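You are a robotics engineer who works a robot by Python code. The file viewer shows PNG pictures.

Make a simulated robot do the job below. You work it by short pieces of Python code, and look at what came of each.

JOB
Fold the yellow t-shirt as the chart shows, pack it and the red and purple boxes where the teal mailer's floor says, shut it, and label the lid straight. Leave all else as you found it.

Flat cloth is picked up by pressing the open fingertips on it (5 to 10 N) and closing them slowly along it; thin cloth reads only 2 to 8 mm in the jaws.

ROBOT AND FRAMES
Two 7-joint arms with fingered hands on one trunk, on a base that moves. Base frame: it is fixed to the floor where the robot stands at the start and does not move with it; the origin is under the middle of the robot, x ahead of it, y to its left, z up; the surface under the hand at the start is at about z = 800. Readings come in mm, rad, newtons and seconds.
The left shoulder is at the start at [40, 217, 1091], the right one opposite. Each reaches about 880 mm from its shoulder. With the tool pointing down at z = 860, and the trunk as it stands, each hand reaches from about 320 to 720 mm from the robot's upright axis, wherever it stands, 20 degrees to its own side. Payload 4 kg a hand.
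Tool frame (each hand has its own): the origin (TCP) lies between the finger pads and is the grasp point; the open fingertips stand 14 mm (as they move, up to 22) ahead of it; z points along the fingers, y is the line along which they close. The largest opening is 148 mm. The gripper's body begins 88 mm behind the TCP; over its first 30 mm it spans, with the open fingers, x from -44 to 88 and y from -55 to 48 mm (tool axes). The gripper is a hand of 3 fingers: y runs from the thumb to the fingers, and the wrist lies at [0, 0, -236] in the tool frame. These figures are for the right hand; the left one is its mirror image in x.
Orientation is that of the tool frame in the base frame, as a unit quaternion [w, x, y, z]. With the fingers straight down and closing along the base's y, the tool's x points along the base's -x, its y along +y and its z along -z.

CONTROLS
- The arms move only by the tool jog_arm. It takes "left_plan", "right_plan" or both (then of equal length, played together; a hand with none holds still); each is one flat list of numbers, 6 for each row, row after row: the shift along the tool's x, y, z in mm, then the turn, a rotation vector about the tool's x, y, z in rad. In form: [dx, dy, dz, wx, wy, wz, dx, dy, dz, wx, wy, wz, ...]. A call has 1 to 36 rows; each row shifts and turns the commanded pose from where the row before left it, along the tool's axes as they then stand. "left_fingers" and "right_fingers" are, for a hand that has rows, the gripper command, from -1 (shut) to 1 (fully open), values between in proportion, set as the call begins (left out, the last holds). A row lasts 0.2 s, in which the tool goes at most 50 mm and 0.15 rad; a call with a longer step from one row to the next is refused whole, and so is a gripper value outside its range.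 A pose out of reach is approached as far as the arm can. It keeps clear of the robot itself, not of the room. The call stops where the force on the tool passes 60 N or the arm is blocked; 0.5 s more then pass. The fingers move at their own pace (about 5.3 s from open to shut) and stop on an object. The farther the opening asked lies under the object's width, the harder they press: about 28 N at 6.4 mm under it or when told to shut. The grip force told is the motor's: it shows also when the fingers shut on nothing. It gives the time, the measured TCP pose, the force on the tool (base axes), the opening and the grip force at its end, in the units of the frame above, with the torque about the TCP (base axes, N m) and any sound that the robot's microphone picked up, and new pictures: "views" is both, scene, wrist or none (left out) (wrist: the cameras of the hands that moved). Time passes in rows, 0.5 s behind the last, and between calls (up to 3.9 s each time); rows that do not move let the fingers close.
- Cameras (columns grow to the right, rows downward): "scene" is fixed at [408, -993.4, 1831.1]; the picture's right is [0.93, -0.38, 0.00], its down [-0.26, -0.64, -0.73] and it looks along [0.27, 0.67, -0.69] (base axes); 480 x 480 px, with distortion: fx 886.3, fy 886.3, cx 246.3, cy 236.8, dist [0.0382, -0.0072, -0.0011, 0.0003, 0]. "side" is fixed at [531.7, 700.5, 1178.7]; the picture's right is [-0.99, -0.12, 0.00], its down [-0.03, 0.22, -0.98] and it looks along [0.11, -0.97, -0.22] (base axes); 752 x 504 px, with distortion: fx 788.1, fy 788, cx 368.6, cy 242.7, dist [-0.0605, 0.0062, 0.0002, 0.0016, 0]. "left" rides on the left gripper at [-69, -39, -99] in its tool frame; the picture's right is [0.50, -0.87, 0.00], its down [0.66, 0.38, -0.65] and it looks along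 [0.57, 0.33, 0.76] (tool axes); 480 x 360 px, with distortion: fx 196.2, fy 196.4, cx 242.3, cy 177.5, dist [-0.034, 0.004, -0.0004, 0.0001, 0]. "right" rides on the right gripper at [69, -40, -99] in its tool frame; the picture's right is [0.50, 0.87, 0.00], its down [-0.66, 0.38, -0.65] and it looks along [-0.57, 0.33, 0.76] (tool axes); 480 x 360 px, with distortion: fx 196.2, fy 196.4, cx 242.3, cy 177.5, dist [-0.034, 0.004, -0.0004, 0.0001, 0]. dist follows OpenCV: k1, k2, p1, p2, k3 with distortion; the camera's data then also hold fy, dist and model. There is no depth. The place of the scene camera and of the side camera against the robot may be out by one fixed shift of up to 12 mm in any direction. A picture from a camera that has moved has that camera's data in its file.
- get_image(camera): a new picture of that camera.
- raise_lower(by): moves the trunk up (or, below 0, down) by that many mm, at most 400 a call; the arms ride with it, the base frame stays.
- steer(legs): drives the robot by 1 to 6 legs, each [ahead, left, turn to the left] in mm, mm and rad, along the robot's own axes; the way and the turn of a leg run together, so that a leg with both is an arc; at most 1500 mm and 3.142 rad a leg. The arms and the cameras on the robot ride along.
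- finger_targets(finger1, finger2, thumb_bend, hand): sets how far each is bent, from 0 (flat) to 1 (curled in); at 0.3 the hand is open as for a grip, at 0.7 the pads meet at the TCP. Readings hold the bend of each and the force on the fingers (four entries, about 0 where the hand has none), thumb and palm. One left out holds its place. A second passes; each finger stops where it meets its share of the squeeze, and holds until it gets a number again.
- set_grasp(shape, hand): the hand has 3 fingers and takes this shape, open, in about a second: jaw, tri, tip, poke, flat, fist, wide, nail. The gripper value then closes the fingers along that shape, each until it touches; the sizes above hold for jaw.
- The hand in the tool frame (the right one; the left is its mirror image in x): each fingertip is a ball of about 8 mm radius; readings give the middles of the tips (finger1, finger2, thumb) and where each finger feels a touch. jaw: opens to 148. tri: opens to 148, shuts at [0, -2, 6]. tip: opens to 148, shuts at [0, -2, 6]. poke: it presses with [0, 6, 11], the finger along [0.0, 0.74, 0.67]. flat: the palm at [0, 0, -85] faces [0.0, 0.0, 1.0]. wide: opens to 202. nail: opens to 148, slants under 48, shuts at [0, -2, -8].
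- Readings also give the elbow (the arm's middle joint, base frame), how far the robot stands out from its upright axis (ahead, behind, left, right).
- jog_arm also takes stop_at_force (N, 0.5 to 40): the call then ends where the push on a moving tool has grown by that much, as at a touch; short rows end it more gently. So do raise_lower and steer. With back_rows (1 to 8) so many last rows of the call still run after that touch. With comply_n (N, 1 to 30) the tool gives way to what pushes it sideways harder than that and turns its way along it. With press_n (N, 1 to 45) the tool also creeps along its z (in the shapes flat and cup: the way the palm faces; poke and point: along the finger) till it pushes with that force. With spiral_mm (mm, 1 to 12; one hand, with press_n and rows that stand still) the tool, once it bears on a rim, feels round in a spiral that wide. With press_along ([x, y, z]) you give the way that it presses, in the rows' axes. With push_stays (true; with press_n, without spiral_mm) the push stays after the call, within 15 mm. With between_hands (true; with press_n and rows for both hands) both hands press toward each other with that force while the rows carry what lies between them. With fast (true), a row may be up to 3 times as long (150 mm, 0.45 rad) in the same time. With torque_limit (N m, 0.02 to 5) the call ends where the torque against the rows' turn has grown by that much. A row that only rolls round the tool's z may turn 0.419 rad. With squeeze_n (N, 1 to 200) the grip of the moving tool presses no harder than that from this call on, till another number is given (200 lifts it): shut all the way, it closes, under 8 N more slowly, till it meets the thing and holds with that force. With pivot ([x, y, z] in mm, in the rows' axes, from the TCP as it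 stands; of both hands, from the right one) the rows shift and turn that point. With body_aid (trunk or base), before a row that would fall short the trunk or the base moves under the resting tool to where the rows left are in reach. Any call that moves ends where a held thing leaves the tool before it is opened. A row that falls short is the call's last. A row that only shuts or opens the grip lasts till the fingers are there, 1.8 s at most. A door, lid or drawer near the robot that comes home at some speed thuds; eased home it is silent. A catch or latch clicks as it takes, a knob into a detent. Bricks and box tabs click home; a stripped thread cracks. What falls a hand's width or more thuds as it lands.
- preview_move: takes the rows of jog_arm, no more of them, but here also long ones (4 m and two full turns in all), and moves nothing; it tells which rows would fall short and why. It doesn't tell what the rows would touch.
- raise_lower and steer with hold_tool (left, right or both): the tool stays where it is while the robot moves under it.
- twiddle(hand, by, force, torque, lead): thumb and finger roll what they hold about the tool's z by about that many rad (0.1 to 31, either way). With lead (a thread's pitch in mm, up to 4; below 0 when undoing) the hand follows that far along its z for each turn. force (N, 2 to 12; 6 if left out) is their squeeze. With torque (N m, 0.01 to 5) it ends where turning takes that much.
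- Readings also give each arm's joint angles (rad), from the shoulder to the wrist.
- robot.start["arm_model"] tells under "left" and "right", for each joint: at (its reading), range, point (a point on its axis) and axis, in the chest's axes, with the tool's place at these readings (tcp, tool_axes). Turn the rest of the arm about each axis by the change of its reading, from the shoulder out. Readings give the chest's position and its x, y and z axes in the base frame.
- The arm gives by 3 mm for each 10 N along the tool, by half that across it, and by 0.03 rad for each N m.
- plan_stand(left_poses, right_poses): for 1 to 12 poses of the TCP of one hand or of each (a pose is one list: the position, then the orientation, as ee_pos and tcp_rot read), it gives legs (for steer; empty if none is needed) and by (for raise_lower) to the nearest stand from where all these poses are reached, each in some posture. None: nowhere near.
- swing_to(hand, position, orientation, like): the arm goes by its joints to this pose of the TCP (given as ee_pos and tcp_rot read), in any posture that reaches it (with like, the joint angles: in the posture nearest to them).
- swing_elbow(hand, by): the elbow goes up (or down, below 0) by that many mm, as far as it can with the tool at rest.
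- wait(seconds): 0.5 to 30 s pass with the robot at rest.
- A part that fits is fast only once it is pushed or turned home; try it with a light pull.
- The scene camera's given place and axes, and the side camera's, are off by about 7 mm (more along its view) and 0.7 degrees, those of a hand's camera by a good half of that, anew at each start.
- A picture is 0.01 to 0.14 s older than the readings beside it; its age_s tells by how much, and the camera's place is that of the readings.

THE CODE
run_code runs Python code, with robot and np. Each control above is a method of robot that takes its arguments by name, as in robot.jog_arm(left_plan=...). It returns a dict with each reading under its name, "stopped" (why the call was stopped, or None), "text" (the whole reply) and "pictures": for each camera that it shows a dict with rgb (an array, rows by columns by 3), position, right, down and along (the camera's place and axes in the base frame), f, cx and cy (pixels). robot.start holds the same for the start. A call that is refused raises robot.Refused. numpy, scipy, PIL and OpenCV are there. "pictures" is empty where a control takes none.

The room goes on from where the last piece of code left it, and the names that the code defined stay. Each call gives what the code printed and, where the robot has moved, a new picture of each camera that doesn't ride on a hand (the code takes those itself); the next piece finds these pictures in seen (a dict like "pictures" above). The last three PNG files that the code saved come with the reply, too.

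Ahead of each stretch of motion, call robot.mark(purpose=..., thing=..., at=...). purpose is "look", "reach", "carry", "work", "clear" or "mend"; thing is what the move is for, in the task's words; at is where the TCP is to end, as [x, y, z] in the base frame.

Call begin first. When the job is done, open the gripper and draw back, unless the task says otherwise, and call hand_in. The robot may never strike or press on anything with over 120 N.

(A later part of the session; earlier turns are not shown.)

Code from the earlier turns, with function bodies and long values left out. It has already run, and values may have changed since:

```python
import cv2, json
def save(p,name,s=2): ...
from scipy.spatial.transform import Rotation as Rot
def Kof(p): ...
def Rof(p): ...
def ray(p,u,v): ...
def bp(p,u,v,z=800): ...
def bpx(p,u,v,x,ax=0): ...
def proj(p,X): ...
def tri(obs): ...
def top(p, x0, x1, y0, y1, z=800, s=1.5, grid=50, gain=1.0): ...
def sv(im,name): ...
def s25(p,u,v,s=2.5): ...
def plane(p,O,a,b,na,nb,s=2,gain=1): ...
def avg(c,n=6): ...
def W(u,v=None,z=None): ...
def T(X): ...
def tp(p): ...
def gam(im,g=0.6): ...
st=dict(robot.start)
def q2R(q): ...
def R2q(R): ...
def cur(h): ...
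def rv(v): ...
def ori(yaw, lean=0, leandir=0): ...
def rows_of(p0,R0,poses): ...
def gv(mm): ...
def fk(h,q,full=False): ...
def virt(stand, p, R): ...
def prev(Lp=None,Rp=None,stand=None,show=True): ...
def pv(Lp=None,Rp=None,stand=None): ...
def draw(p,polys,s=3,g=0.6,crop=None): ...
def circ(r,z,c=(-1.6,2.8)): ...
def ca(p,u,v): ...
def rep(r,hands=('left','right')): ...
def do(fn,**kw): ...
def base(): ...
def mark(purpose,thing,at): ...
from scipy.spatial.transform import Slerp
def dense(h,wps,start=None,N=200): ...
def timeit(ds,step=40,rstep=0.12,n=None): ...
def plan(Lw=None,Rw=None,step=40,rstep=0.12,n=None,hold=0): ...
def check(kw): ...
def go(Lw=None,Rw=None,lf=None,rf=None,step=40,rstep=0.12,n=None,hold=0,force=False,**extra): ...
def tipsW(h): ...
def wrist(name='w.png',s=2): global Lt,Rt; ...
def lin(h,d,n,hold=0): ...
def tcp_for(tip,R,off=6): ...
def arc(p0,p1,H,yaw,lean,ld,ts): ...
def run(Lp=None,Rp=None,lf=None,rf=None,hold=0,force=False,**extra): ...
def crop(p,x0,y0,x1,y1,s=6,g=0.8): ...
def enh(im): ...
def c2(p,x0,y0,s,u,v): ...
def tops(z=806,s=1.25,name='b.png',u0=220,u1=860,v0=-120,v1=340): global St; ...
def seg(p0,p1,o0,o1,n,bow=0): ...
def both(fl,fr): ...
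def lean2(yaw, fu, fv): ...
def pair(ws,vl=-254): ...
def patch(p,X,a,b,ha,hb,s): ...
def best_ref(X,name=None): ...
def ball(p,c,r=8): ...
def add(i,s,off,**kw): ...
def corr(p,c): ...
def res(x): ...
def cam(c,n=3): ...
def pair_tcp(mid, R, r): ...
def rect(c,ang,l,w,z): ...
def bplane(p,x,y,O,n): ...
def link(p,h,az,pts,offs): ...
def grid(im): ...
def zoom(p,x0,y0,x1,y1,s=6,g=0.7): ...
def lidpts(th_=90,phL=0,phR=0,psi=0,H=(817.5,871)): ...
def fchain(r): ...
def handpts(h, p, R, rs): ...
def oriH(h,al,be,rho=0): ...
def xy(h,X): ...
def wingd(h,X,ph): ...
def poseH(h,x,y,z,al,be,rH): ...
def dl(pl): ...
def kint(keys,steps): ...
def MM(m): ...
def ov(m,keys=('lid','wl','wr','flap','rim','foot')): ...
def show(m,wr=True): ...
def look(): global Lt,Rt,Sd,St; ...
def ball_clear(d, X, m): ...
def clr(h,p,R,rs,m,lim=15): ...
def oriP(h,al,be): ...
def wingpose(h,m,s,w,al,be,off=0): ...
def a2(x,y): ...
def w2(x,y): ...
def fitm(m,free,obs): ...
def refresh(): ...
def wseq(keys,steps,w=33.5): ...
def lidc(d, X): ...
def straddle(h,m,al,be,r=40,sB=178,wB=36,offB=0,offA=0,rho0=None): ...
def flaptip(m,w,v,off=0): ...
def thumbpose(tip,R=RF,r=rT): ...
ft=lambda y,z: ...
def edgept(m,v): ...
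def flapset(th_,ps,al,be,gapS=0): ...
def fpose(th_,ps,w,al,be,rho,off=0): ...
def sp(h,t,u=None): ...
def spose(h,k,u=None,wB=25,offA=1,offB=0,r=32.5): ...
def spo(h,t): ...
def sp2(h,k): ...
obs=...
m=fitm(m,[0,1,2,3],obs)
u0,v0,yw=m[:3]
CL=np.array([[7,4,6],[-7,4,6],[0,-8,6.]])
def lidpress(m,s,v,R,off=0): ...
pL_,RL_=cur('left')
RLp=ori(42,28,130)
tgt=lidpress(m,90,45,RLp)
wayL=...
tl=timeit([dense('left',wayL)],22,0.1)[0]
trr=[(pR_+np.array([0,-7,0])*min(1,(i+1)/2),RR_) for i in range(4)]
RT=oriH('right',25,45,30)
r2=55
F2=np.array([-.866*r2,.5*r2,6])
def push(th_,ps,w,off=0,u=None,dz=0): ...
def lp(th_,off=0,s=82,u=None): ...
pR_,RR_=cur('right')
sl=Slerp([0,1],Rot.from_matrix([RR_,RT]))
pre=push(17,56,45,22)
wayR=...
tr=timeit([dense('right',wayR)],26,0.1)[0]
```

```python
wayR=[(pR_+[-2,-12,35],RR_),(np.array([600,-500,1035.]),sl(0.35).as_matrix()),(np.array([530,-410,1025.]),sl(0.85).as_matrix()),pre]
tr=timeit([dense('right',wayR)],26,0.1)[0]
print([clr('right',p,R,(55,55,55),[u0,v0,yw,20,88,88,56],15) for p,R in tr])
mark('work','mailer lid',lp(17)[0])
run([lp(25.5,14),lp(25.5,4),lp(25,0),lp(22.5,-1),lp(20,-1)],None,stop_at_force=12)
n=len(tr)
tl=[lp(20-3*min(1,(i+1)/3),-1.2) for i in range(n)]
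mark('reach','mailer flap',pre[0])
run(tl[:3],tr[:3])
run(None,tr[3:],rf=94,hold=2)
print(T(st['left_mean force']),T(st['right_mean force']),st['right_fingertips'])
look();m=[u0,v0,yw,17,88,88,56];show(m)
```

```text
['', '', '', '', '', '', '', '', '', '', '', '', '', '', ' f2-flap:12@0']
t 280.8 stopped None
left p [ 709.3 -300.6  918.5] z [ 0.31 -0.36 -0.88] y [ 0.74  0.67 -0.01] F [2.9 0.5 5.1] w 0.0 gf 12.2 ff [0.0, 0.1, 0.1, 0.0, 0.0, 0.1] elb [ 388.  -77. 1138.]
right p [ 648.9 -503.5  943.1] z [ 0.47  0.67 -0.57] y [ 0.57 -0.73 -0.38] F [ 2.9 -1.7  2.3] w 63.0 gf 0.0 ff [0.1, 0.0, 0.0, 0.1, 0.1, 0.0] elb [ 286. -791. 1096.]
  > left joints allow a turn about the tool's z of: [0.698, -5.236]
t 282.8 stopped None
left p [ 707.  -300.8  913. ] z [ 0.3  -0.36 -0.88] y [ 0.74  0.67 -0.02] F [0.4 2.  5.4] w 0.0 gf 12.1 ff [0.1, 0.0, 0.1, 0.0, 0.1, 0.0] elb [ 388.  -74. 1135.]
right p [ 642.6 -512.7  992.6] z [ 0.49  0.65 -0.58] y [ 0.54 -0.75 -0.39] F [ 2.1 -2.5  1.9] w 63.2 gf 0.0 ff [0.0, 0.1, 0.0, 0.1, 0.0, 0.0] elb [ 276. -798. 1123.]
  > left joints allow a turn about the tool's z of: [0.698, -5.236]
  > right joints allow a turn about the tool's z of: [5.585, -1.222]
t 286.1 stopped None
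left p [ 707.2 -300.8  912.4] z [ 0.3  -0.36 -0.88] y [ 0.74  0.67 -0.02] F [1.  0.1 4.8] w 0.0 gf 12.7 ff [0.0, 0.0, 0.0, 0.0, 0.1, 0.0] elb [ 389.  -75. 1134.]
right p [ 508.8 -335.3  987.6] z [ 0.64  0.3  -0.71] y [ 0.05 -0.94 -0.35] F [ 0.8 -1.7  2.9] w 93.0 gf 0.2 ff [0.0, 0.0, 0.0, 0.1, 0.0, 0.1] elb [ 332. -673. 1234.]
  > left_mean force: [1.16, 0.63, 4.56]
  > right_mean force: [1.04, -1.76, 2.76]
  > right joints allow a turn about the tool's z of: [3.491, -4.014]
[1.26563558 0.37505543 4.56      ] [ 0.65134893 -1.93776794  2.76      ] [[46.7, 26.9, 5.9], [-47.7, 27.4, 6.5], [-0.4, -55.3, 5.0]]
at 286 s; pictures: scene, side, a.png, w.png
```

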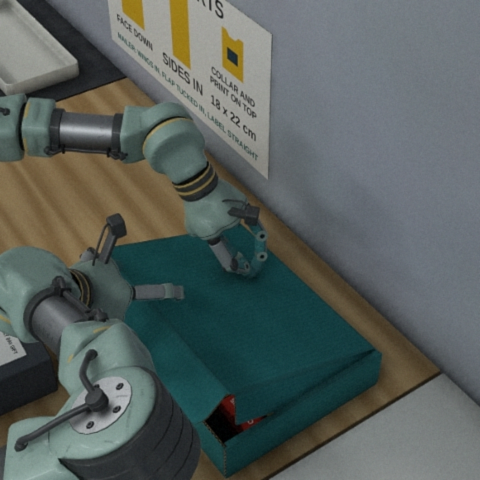

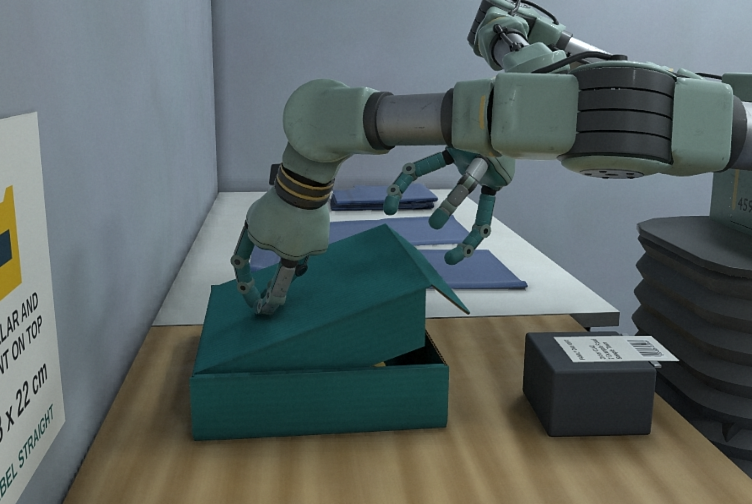

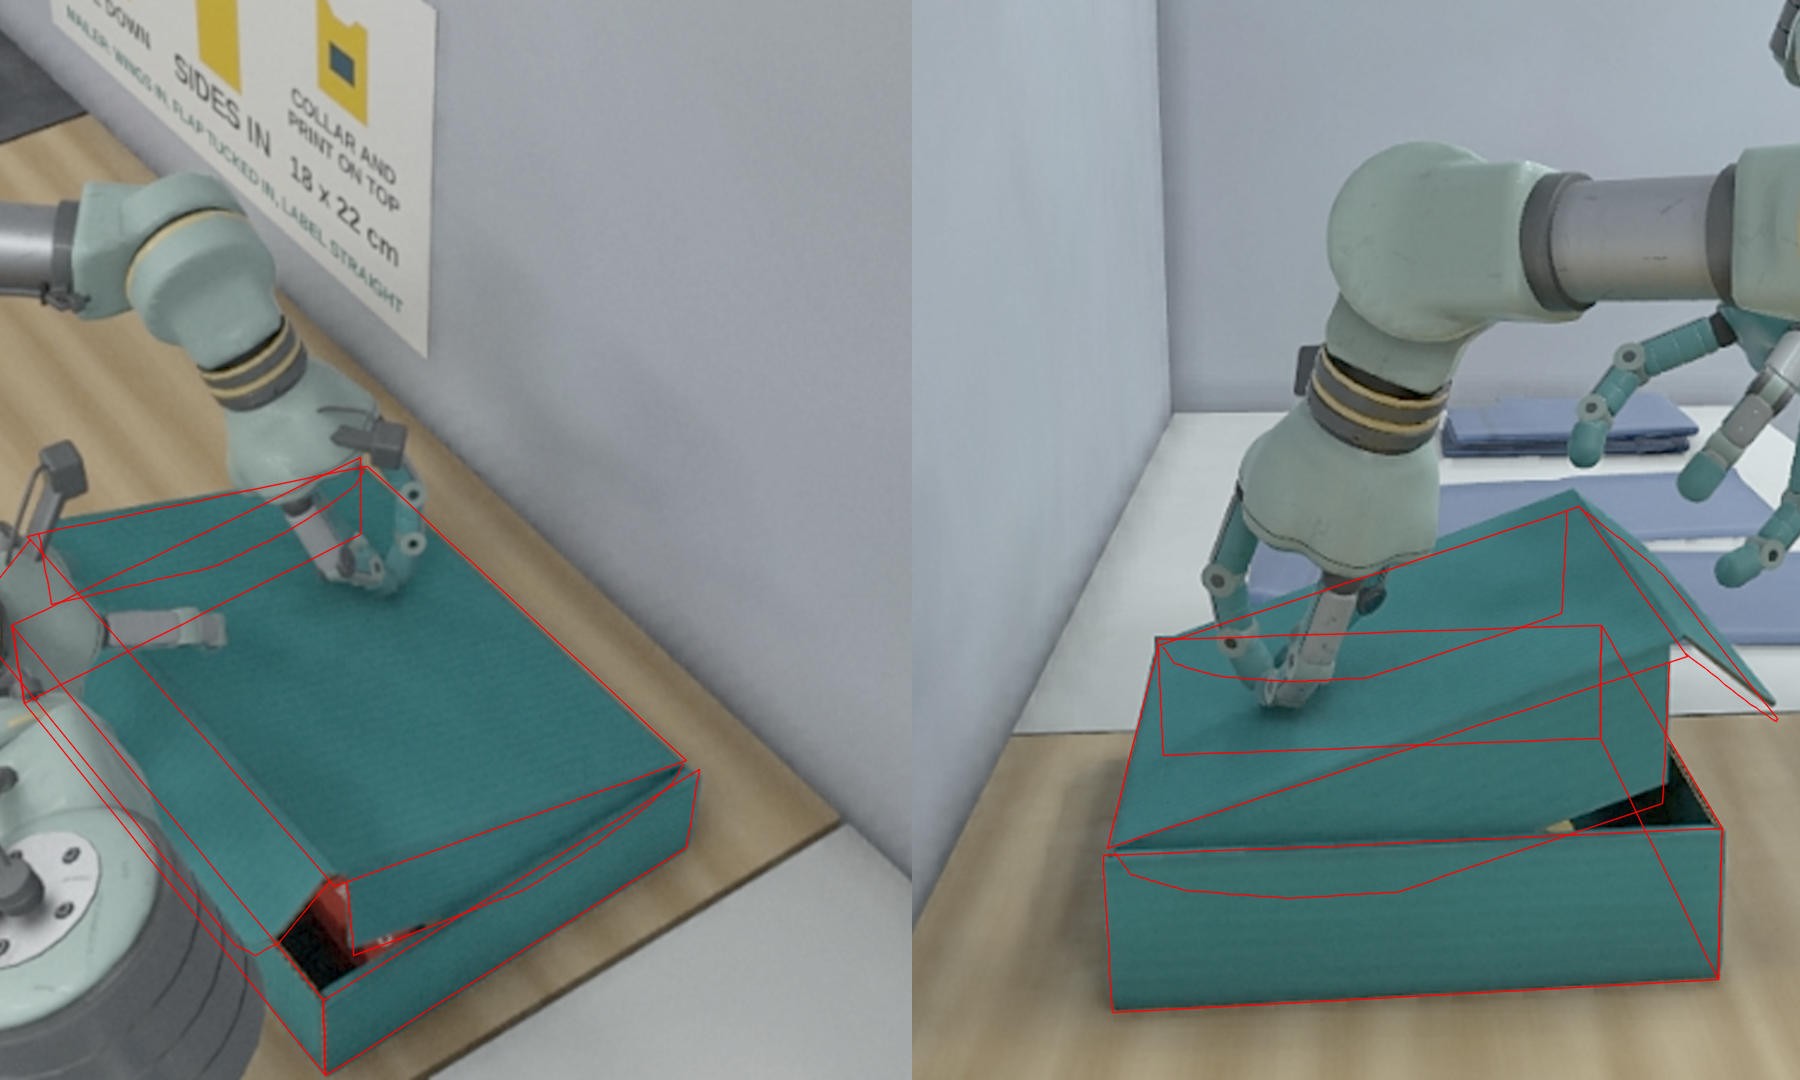

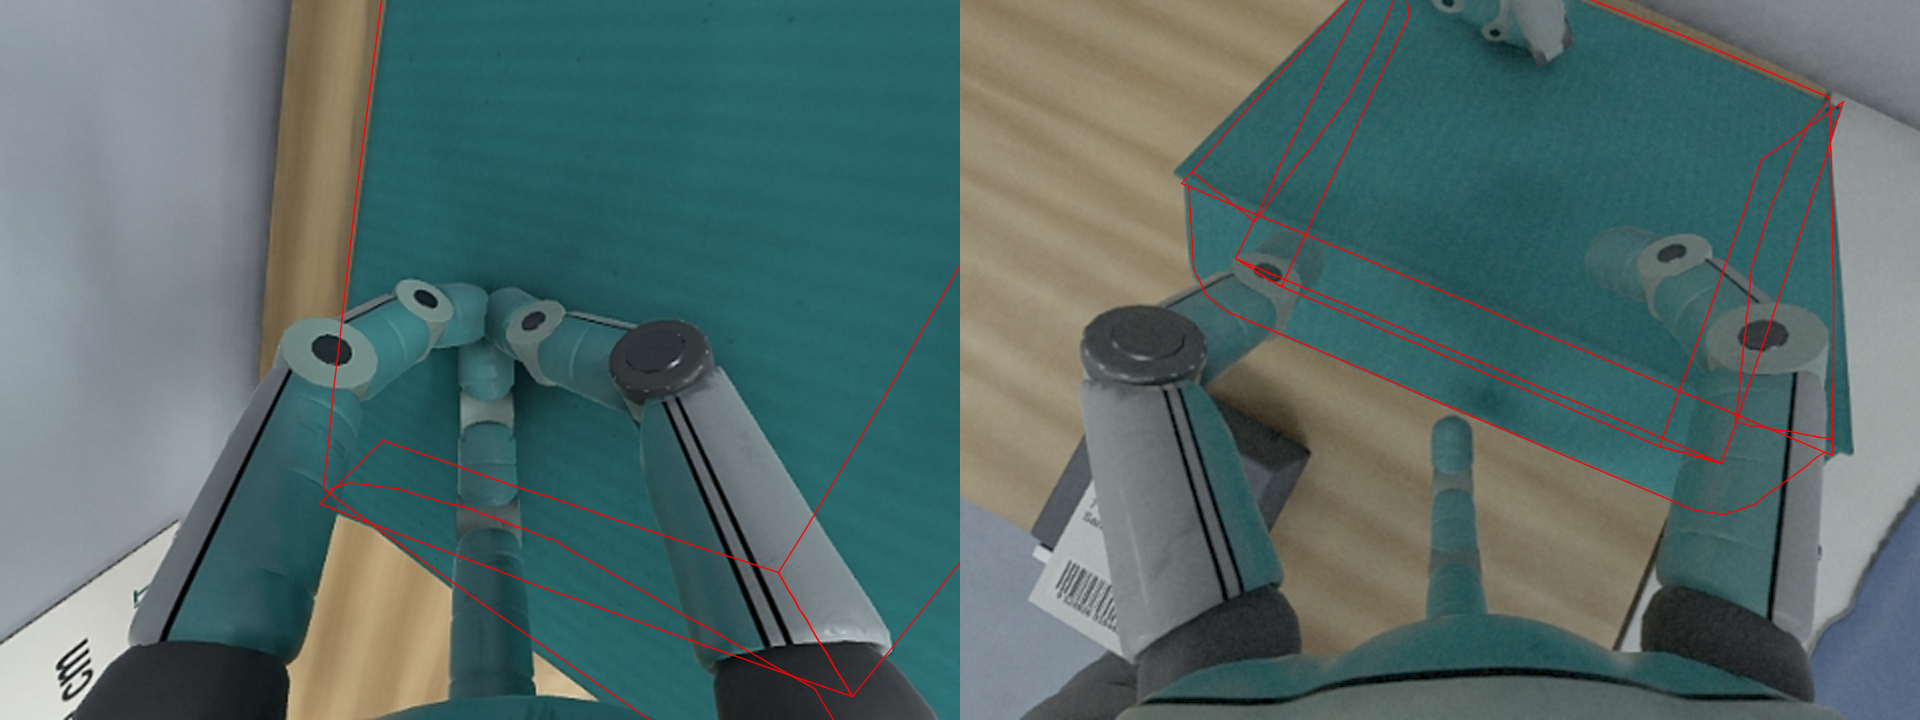

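```python
ks=[(19,56,45,9),(19,56,45,0),(19,68,45,0),(19,80,44.5,-0.5),(19,92,44,-1),(19,104,43,-2)]
mark('work','mailer flap',push(*ks[-1])[0])
run(None,[push(*k) for k in ks],stop_at_force=10,hold=2)
print(T(st['left_mean force']),T(st['right_mean force']),st['right_fingertips'])
look();m=[u0,v0,yw,19,88,88,104];show(m)
```

```text
t 289.2 stopped None
left p [ 706.9 -300.5  910.6] z [ 0.3  -0.36 -0.88] y [ 0.74  0.67 -0.02] F [2.3 1.2 2.8] w 0.0 gf 11.8 ff [0.0, 0.1, 0.0, 0.0, 0.1, 0.0] elb [ 389.  -75. 1133.]
right p [ 552.4 -335.2  956.7] z [ 0.63  0.3  -0.72] y [ 0.04 -0.93 -0.35] F [-4.1 -2.2  3.7] w 95.2 gf 0.1 ff [0.0, 4.8, 0.0, 0.0, 0.0, 0.1] elb [ 346. -668. 1207.]
  > left_mean force: [1.78, 1.36, 2.42]
  > right_mean force: [-3.48, -3.06, 3.75]
  > right_touch: [-, [-48.7, 32.6, 13.3], -]
  > right joints allow a turn about the tool's z of: [3.491, -3.84]
[2.02386263 0.96019793 2.42      ] [-4.04016342 -2.26959897  3.75      ] [[46.7, 26.9, 5.9], [-49.4, 27.7, 6.0], [-0.9, -54.1, 6.8]]
at 289 s; pictures: scene, side, a.png, w.png
```

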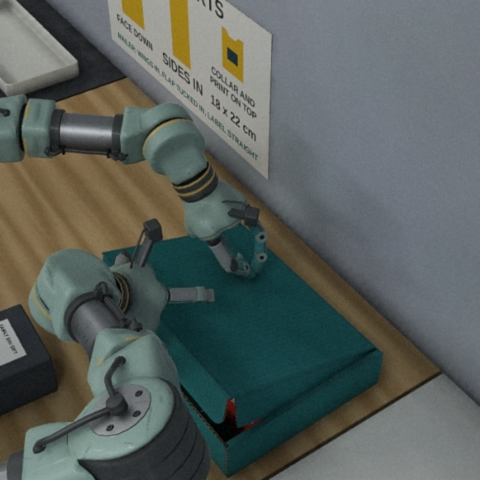

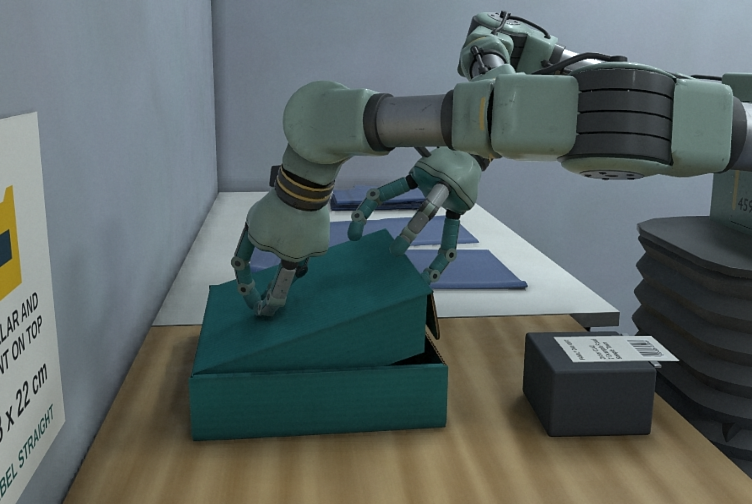

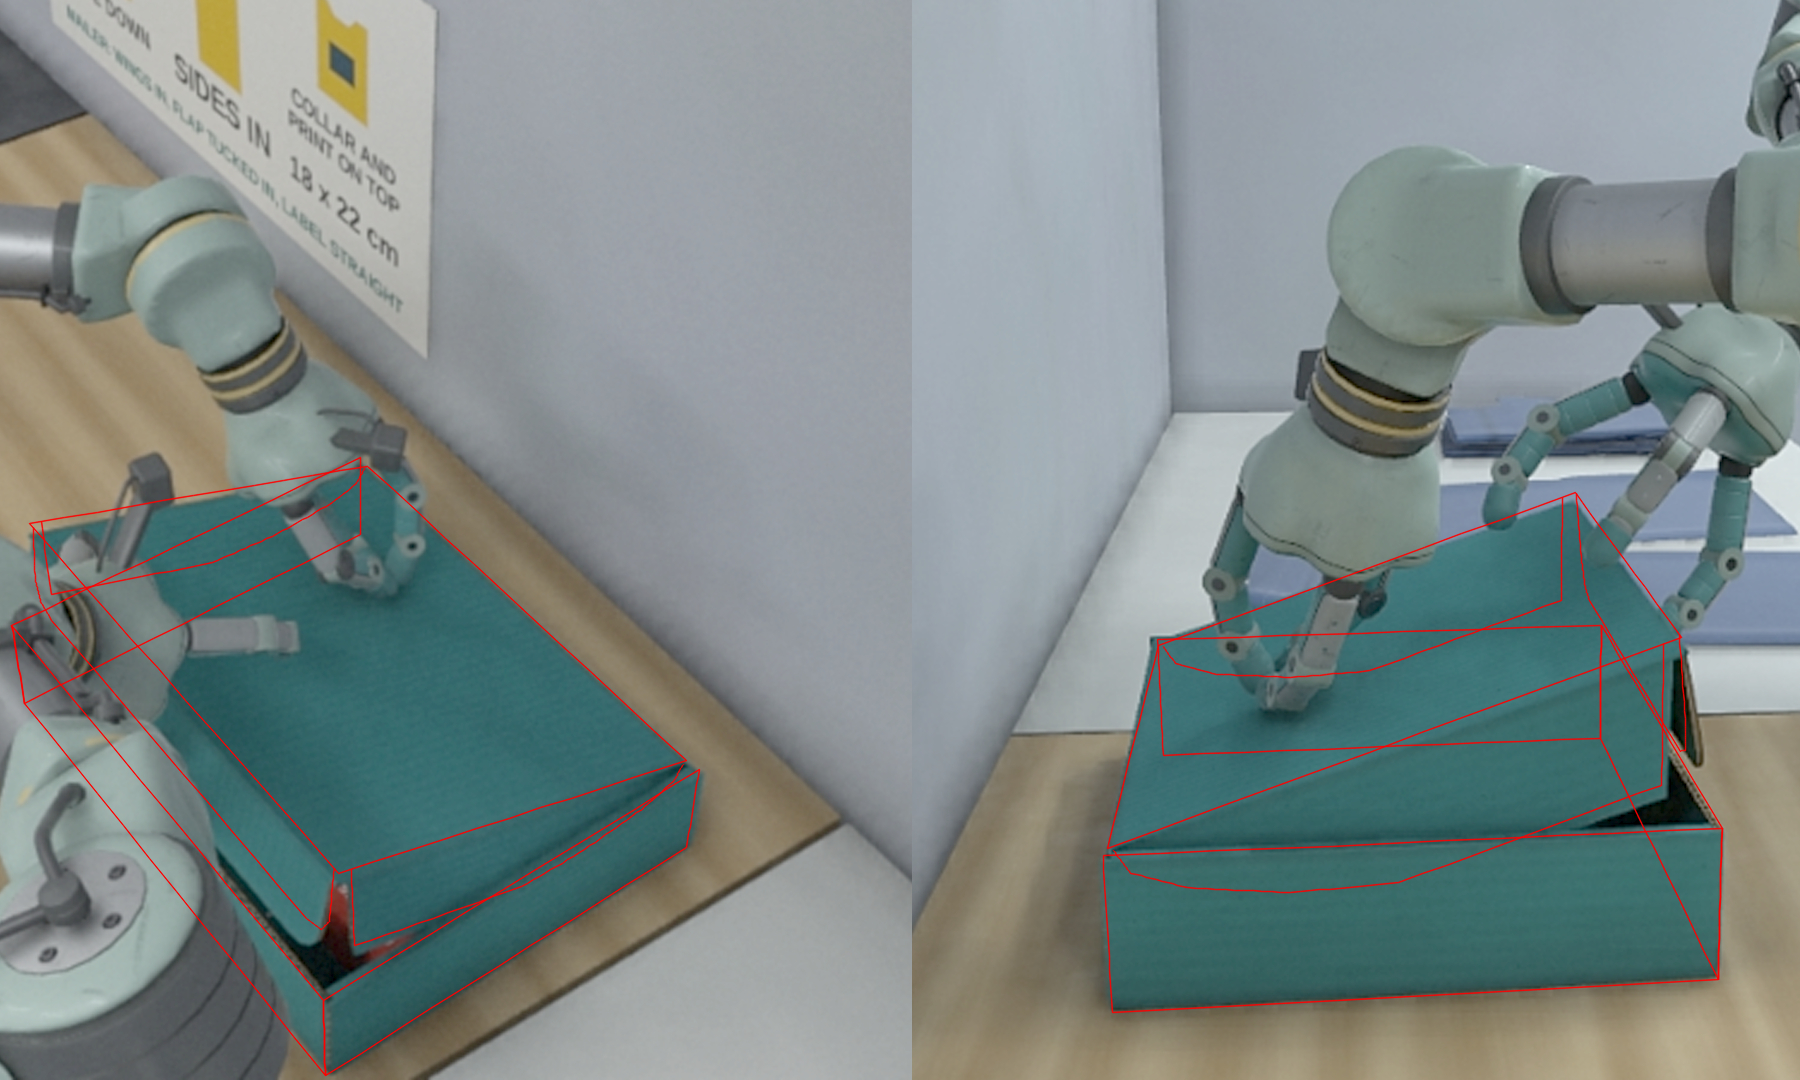

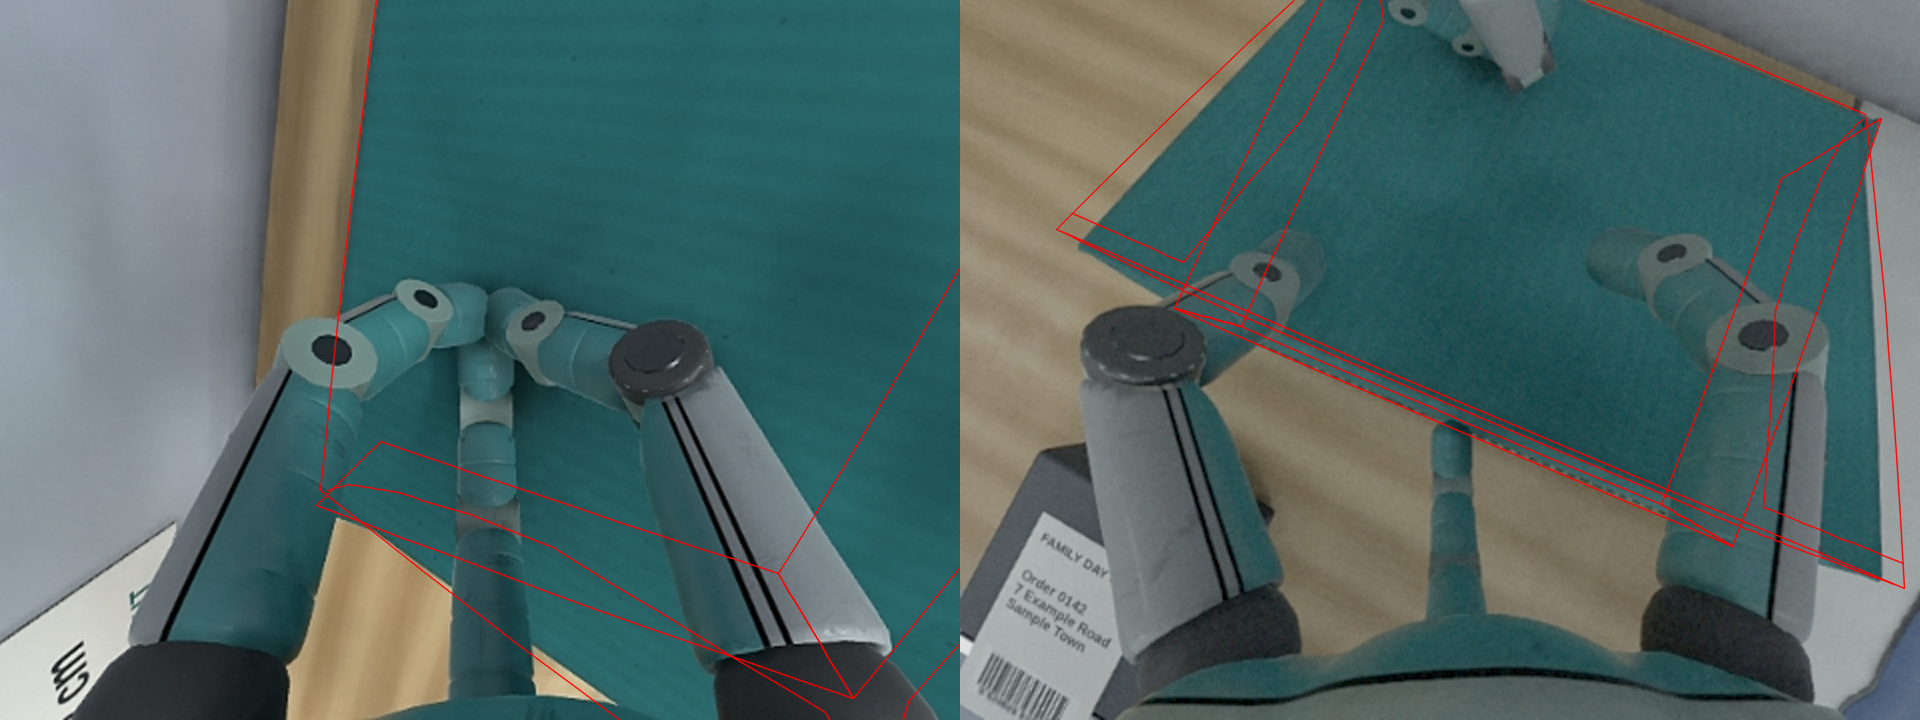

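```python
Sd=cam('side',6);St=cam('scene',6)
sv(np.hstack([zoom(Sd,395,270,465,385,s=9,g=0.55),zoom(St,170,370,260,480,s=9,g=0.55)[:990].repeat(1,0) if False else cv2.resize(zoom(St,170,365,260,480,s=9,g=0.55),None,fx=1,fy=1)]),'b.png')
```

```text
at 289 s; pictures: b.png
```

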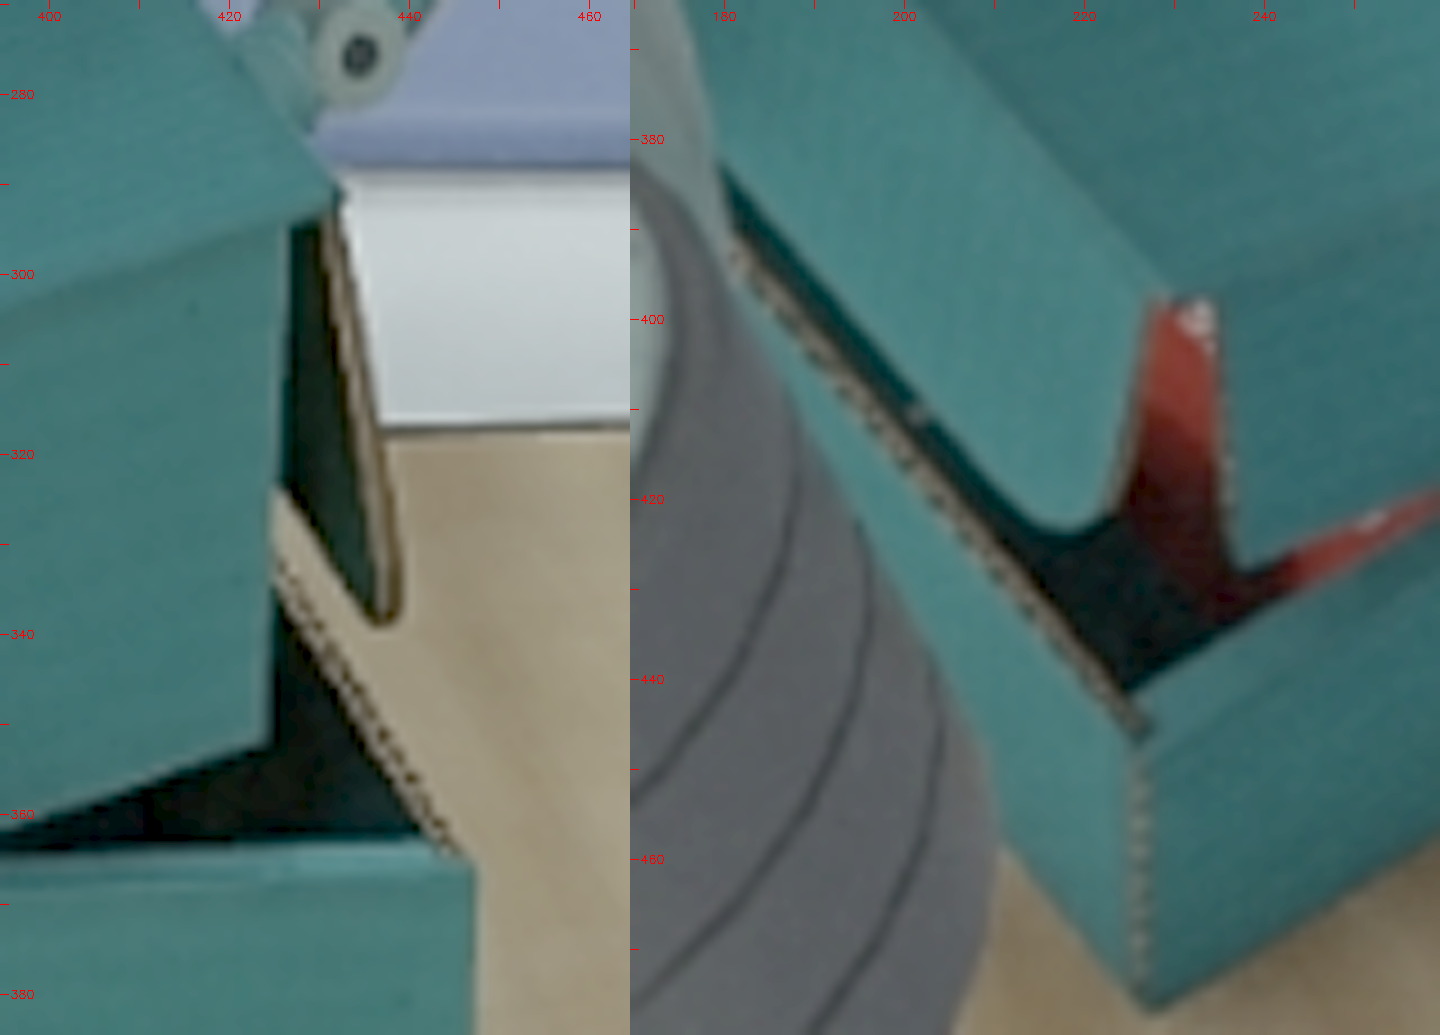

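```python
def line2(pa,a1,a2_,pb,b1,b2,vs):
    na=np.cross(ray(pa,*a1),ray(pa,*a2_));nb=np.cross(ray(pb,*b1),ray(pb,*b2));out=[]
    for v in vs:
        out.append(np.linalg.solve(np.array([na,nb,[0,1,0]]),[na@pa['position'],nb@pb['position'],v]))
    return np.array(out)
fe=line2(Sd,(425,323.8),(435.3,337.5),St,(180.1,382.8),(212.8,421.2),[-250,-350,-450])
we=line2(Sd,(425,335),(441.5,362),St,(181.2,390.6),(224.5,441.7),[-250,-350,-450])
print(fe.round(1));print(we.round(1))
def side_on(x,y,v): return bpx(Sd,x,y,v,1)
print('crease',side_on(431.5,291,-190).round(1),'flap tip',side_on(437,338.7,-212).round(1),'wall',side_on(446,365.5,-182).round(1))
print(tipsW('right').round(1))
```

```text
[[ 518.1 -250.   884.6]
 [ 523.6 -350.   881. ]
 [ 529.1 -450.   877.4]]
[[ 517.9 -250.   869.3]
 [ 522.3 -350.   869. ]
 [ 526.6 -450.   868.6]]
crease [ 528.7 -190.   950.1] flap tip [ 517.9 -212.   889.9] wall [ 513.2 -182.   870.8]
[[ 593.3 -367.7  971.1]
 [ 519.  -349.6  912.9]
 [ 553.8 -282.4  970.4]]
at 289 s; pictures: none, as the robot has not moved
```

```python
def about(h,dth,extra=(0,0,0),base=None):
    # move the contact point of hand h about the hinge by dth degrees (closing), keep orientation
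    p,R=base if base else cur(h);d=MM(m);c=(tipsW('right')[1] if h=='right' else tipsW('left').mean(0))
    O=d['P'](0,0);Q=rv(-d['V']*np.radians(dth));return p+(Q@(c-O)-(c-O))+np.array(extra,float),R
U=MM(m)['U']
print(about('right',6.7)[0]-cur('right')[0],about('left',6.7)[0]-cur('left')[0])
ks=[(0,2.5,-1.2),(0.3,5.5,-2),(2,5.5,-2),(3.6,5.5,-2),(5.2,5.5,-2),(6.6,5,-2)]
tl=[about('left',a,(0,0,c)) for a,b,c in ks];tr=[about('right',a,U*b) for a,b,c in ks]
mark('work','mailer flap',tr[-1][0])
run(tl,tr,stop_at_force=7,hold=2)
print(T(st['left_mean force']),T(st['right_mean force']),tipsW('right').round(1))
Sd=cam('side',6);St=cam('scene',6)
sv(np.hstack([zoom(Sd,395,270,465,385,s=9,g=0.55),zoom(St,170,365,260,480,s=9,g=0.55)]),'b.png')
```

```text
[ -3.02571802  -0.1056604  -31.03410733] [-3.54710092 -0.12386749 -8.5545099 ]
t 291.5 stopped None
left p [ 703.4 -300.9  902.2] z [ 0.31 -0.36 -0.88] y [ 0.75  0.67 -0.02] F [3.1 1.2 4.3] w 0.0 gf 11.8 ff [0.0, 0.1, 0.0, 0.1, 0.0, 0.0] elb [ 389.  -69. 1130.]
right p [ 554.4 -334.9  925.5] z [ 0.63  0.3  -0.72] y [ 0.04 -0.93 -0.35] F [-4.3 -3.2  3.3] w 93.6 gf 0.0 ff [0.0, 4.8, 0.0, 0.1, 0.0, 0.0] elb [ 354. -666. 1184.]
  > left_mean force: [3.35, 1.94, 4.98]
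  > right_mean force: [-3.85, -3.96, 2.92]
  > right_touch: [-, [-43.2, 28.7, 9.9], -]
  > left joints allow a turn about the tool's z of: [0.873, -5.236]
  > right joints allow a turn about the tool's z of: [3.491, -3.84]
[3.68014314 1.20110218 4.98      ] [-4.58919856 -3.07300449  2.92      ] [[ 595.4 -367.4  939.9]
 [ 523.7 -349.8  882.4]
 [ 556.  -282.2  940.9]]
at 292 s; pictures: scene, side, b.png
```

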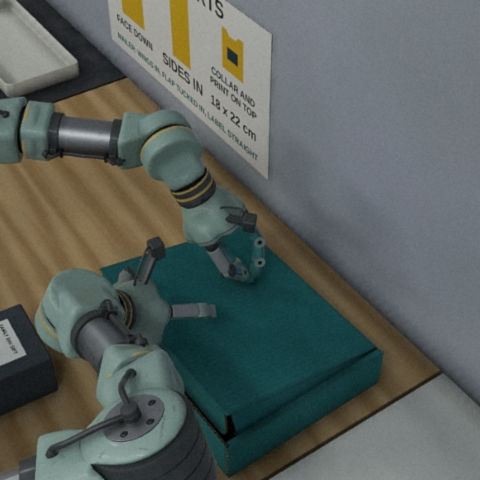

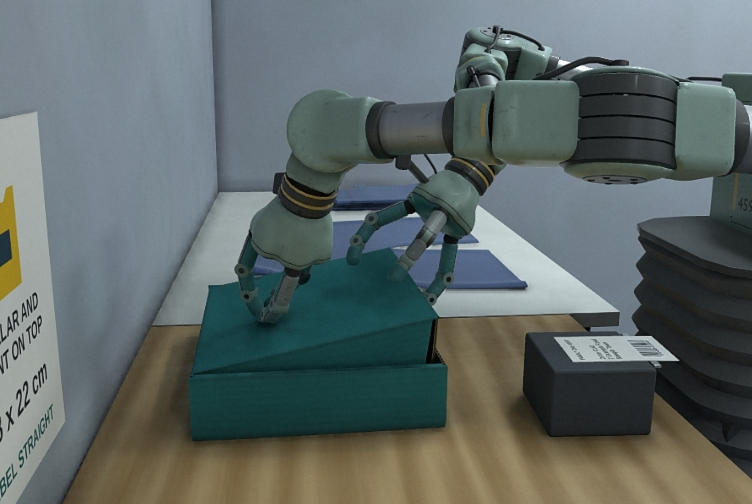

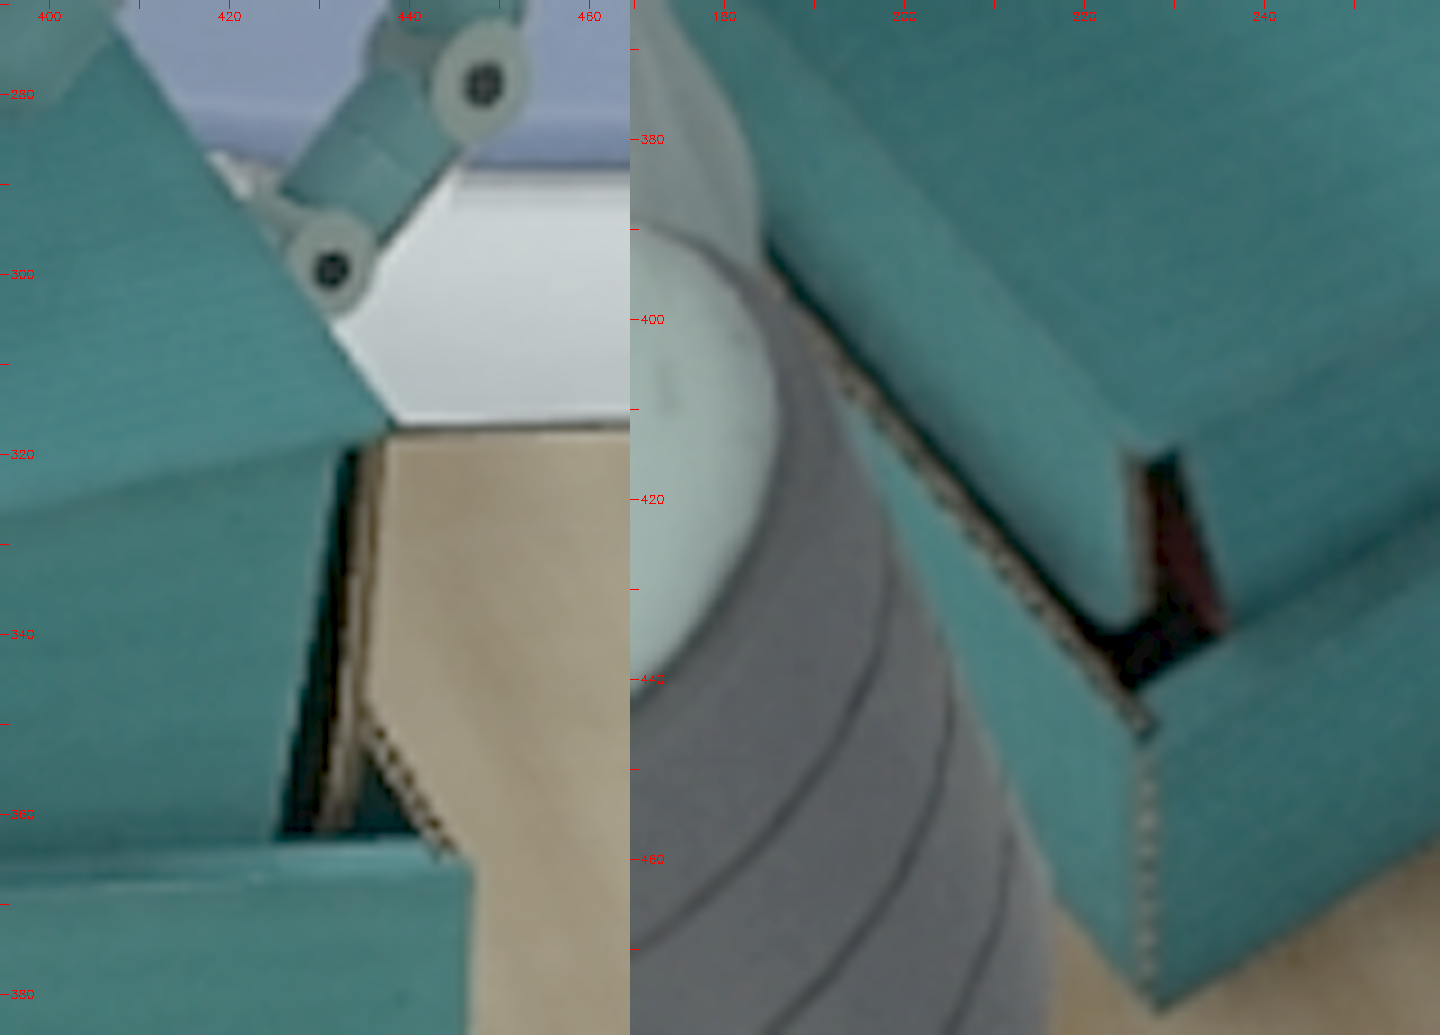

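```python
pR_,RR_=cur('right');pL_,RL_=cur('left')
tr=[(pR_-U*7+[0,0,-0.5],RR_),(pR_-U*16+[0,0,1],RR_),(pR_-U*30+[0,-4,12],RR_),(pR_-U*42+[0,-10,28],RR_)]
tl=[about('left',a,(0,0,c)) for a,c in[(0.5,-0.5),(1.5,-1),(3,-1.5),(5,-1.5)]]
tl2=[about('left',a,(0,0,c)) for a,c in[(7,-1.5),(9,-1.5),(10.5,-1.5),(11.7,-2),(11.7,-4)]]
mark('work','mailer lid',tl2[-1][0])
run(tl+tl2,tr+[(pR_-U*48+[0,-16,38],RR_)]*5,stop_at_force=14,hold=2)
print(T(st['left_mean force']),T(st['right_mean force']))
look();m=[784,-339.8,2.3,0,90,90,90];show(m)
sv(np.hstack([zoom(Sd,395,270,465,385,s=9,g=0.55),zoom(St,170,365,260,480,s=9,g=0.55)]),'b.png')
```

```text
t 295.6 stopped None
left p [ 699.7 -300.6  885.6] z [ 0.3  -0.36 -0.88] y [ 0.74  0.67 -0.02] F [ 1.7  1.  10.3] w 0.0 gf 11.8 ff [0.1, 0.0, 0.0, 0.0, 0.0, 0.0] elb [ 389.  -65. 1121.]
right p [ 508.1 -352.5  963.9] z [ 0.64  0.3  -0.71] y [ 0.05 -0.93 -0.36] F [ 0.7 -1.5  2.4] w 93.3 gf 0.1 ff [0.0, 0.0, 0.0, 0.0, 0.1, 0.1] elb [ 332. -689. 1217.]
  > left_mean force: [1.77, 1.6, 9.83]
  > right_mean force: [0.72, -1.62, 2.37]
  > left joints allow a turn about the tool's z of: [0.873, -5.061]
  > right joints allow a turn about the tool's z of: [3.491, -4.014]
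[2.06397996 1.19703247 9.83      ] [ 0.36744933 -1.73429553  2.37      ]
at 296 s; pictures: scene, side, a.png, w.png, b.png
```

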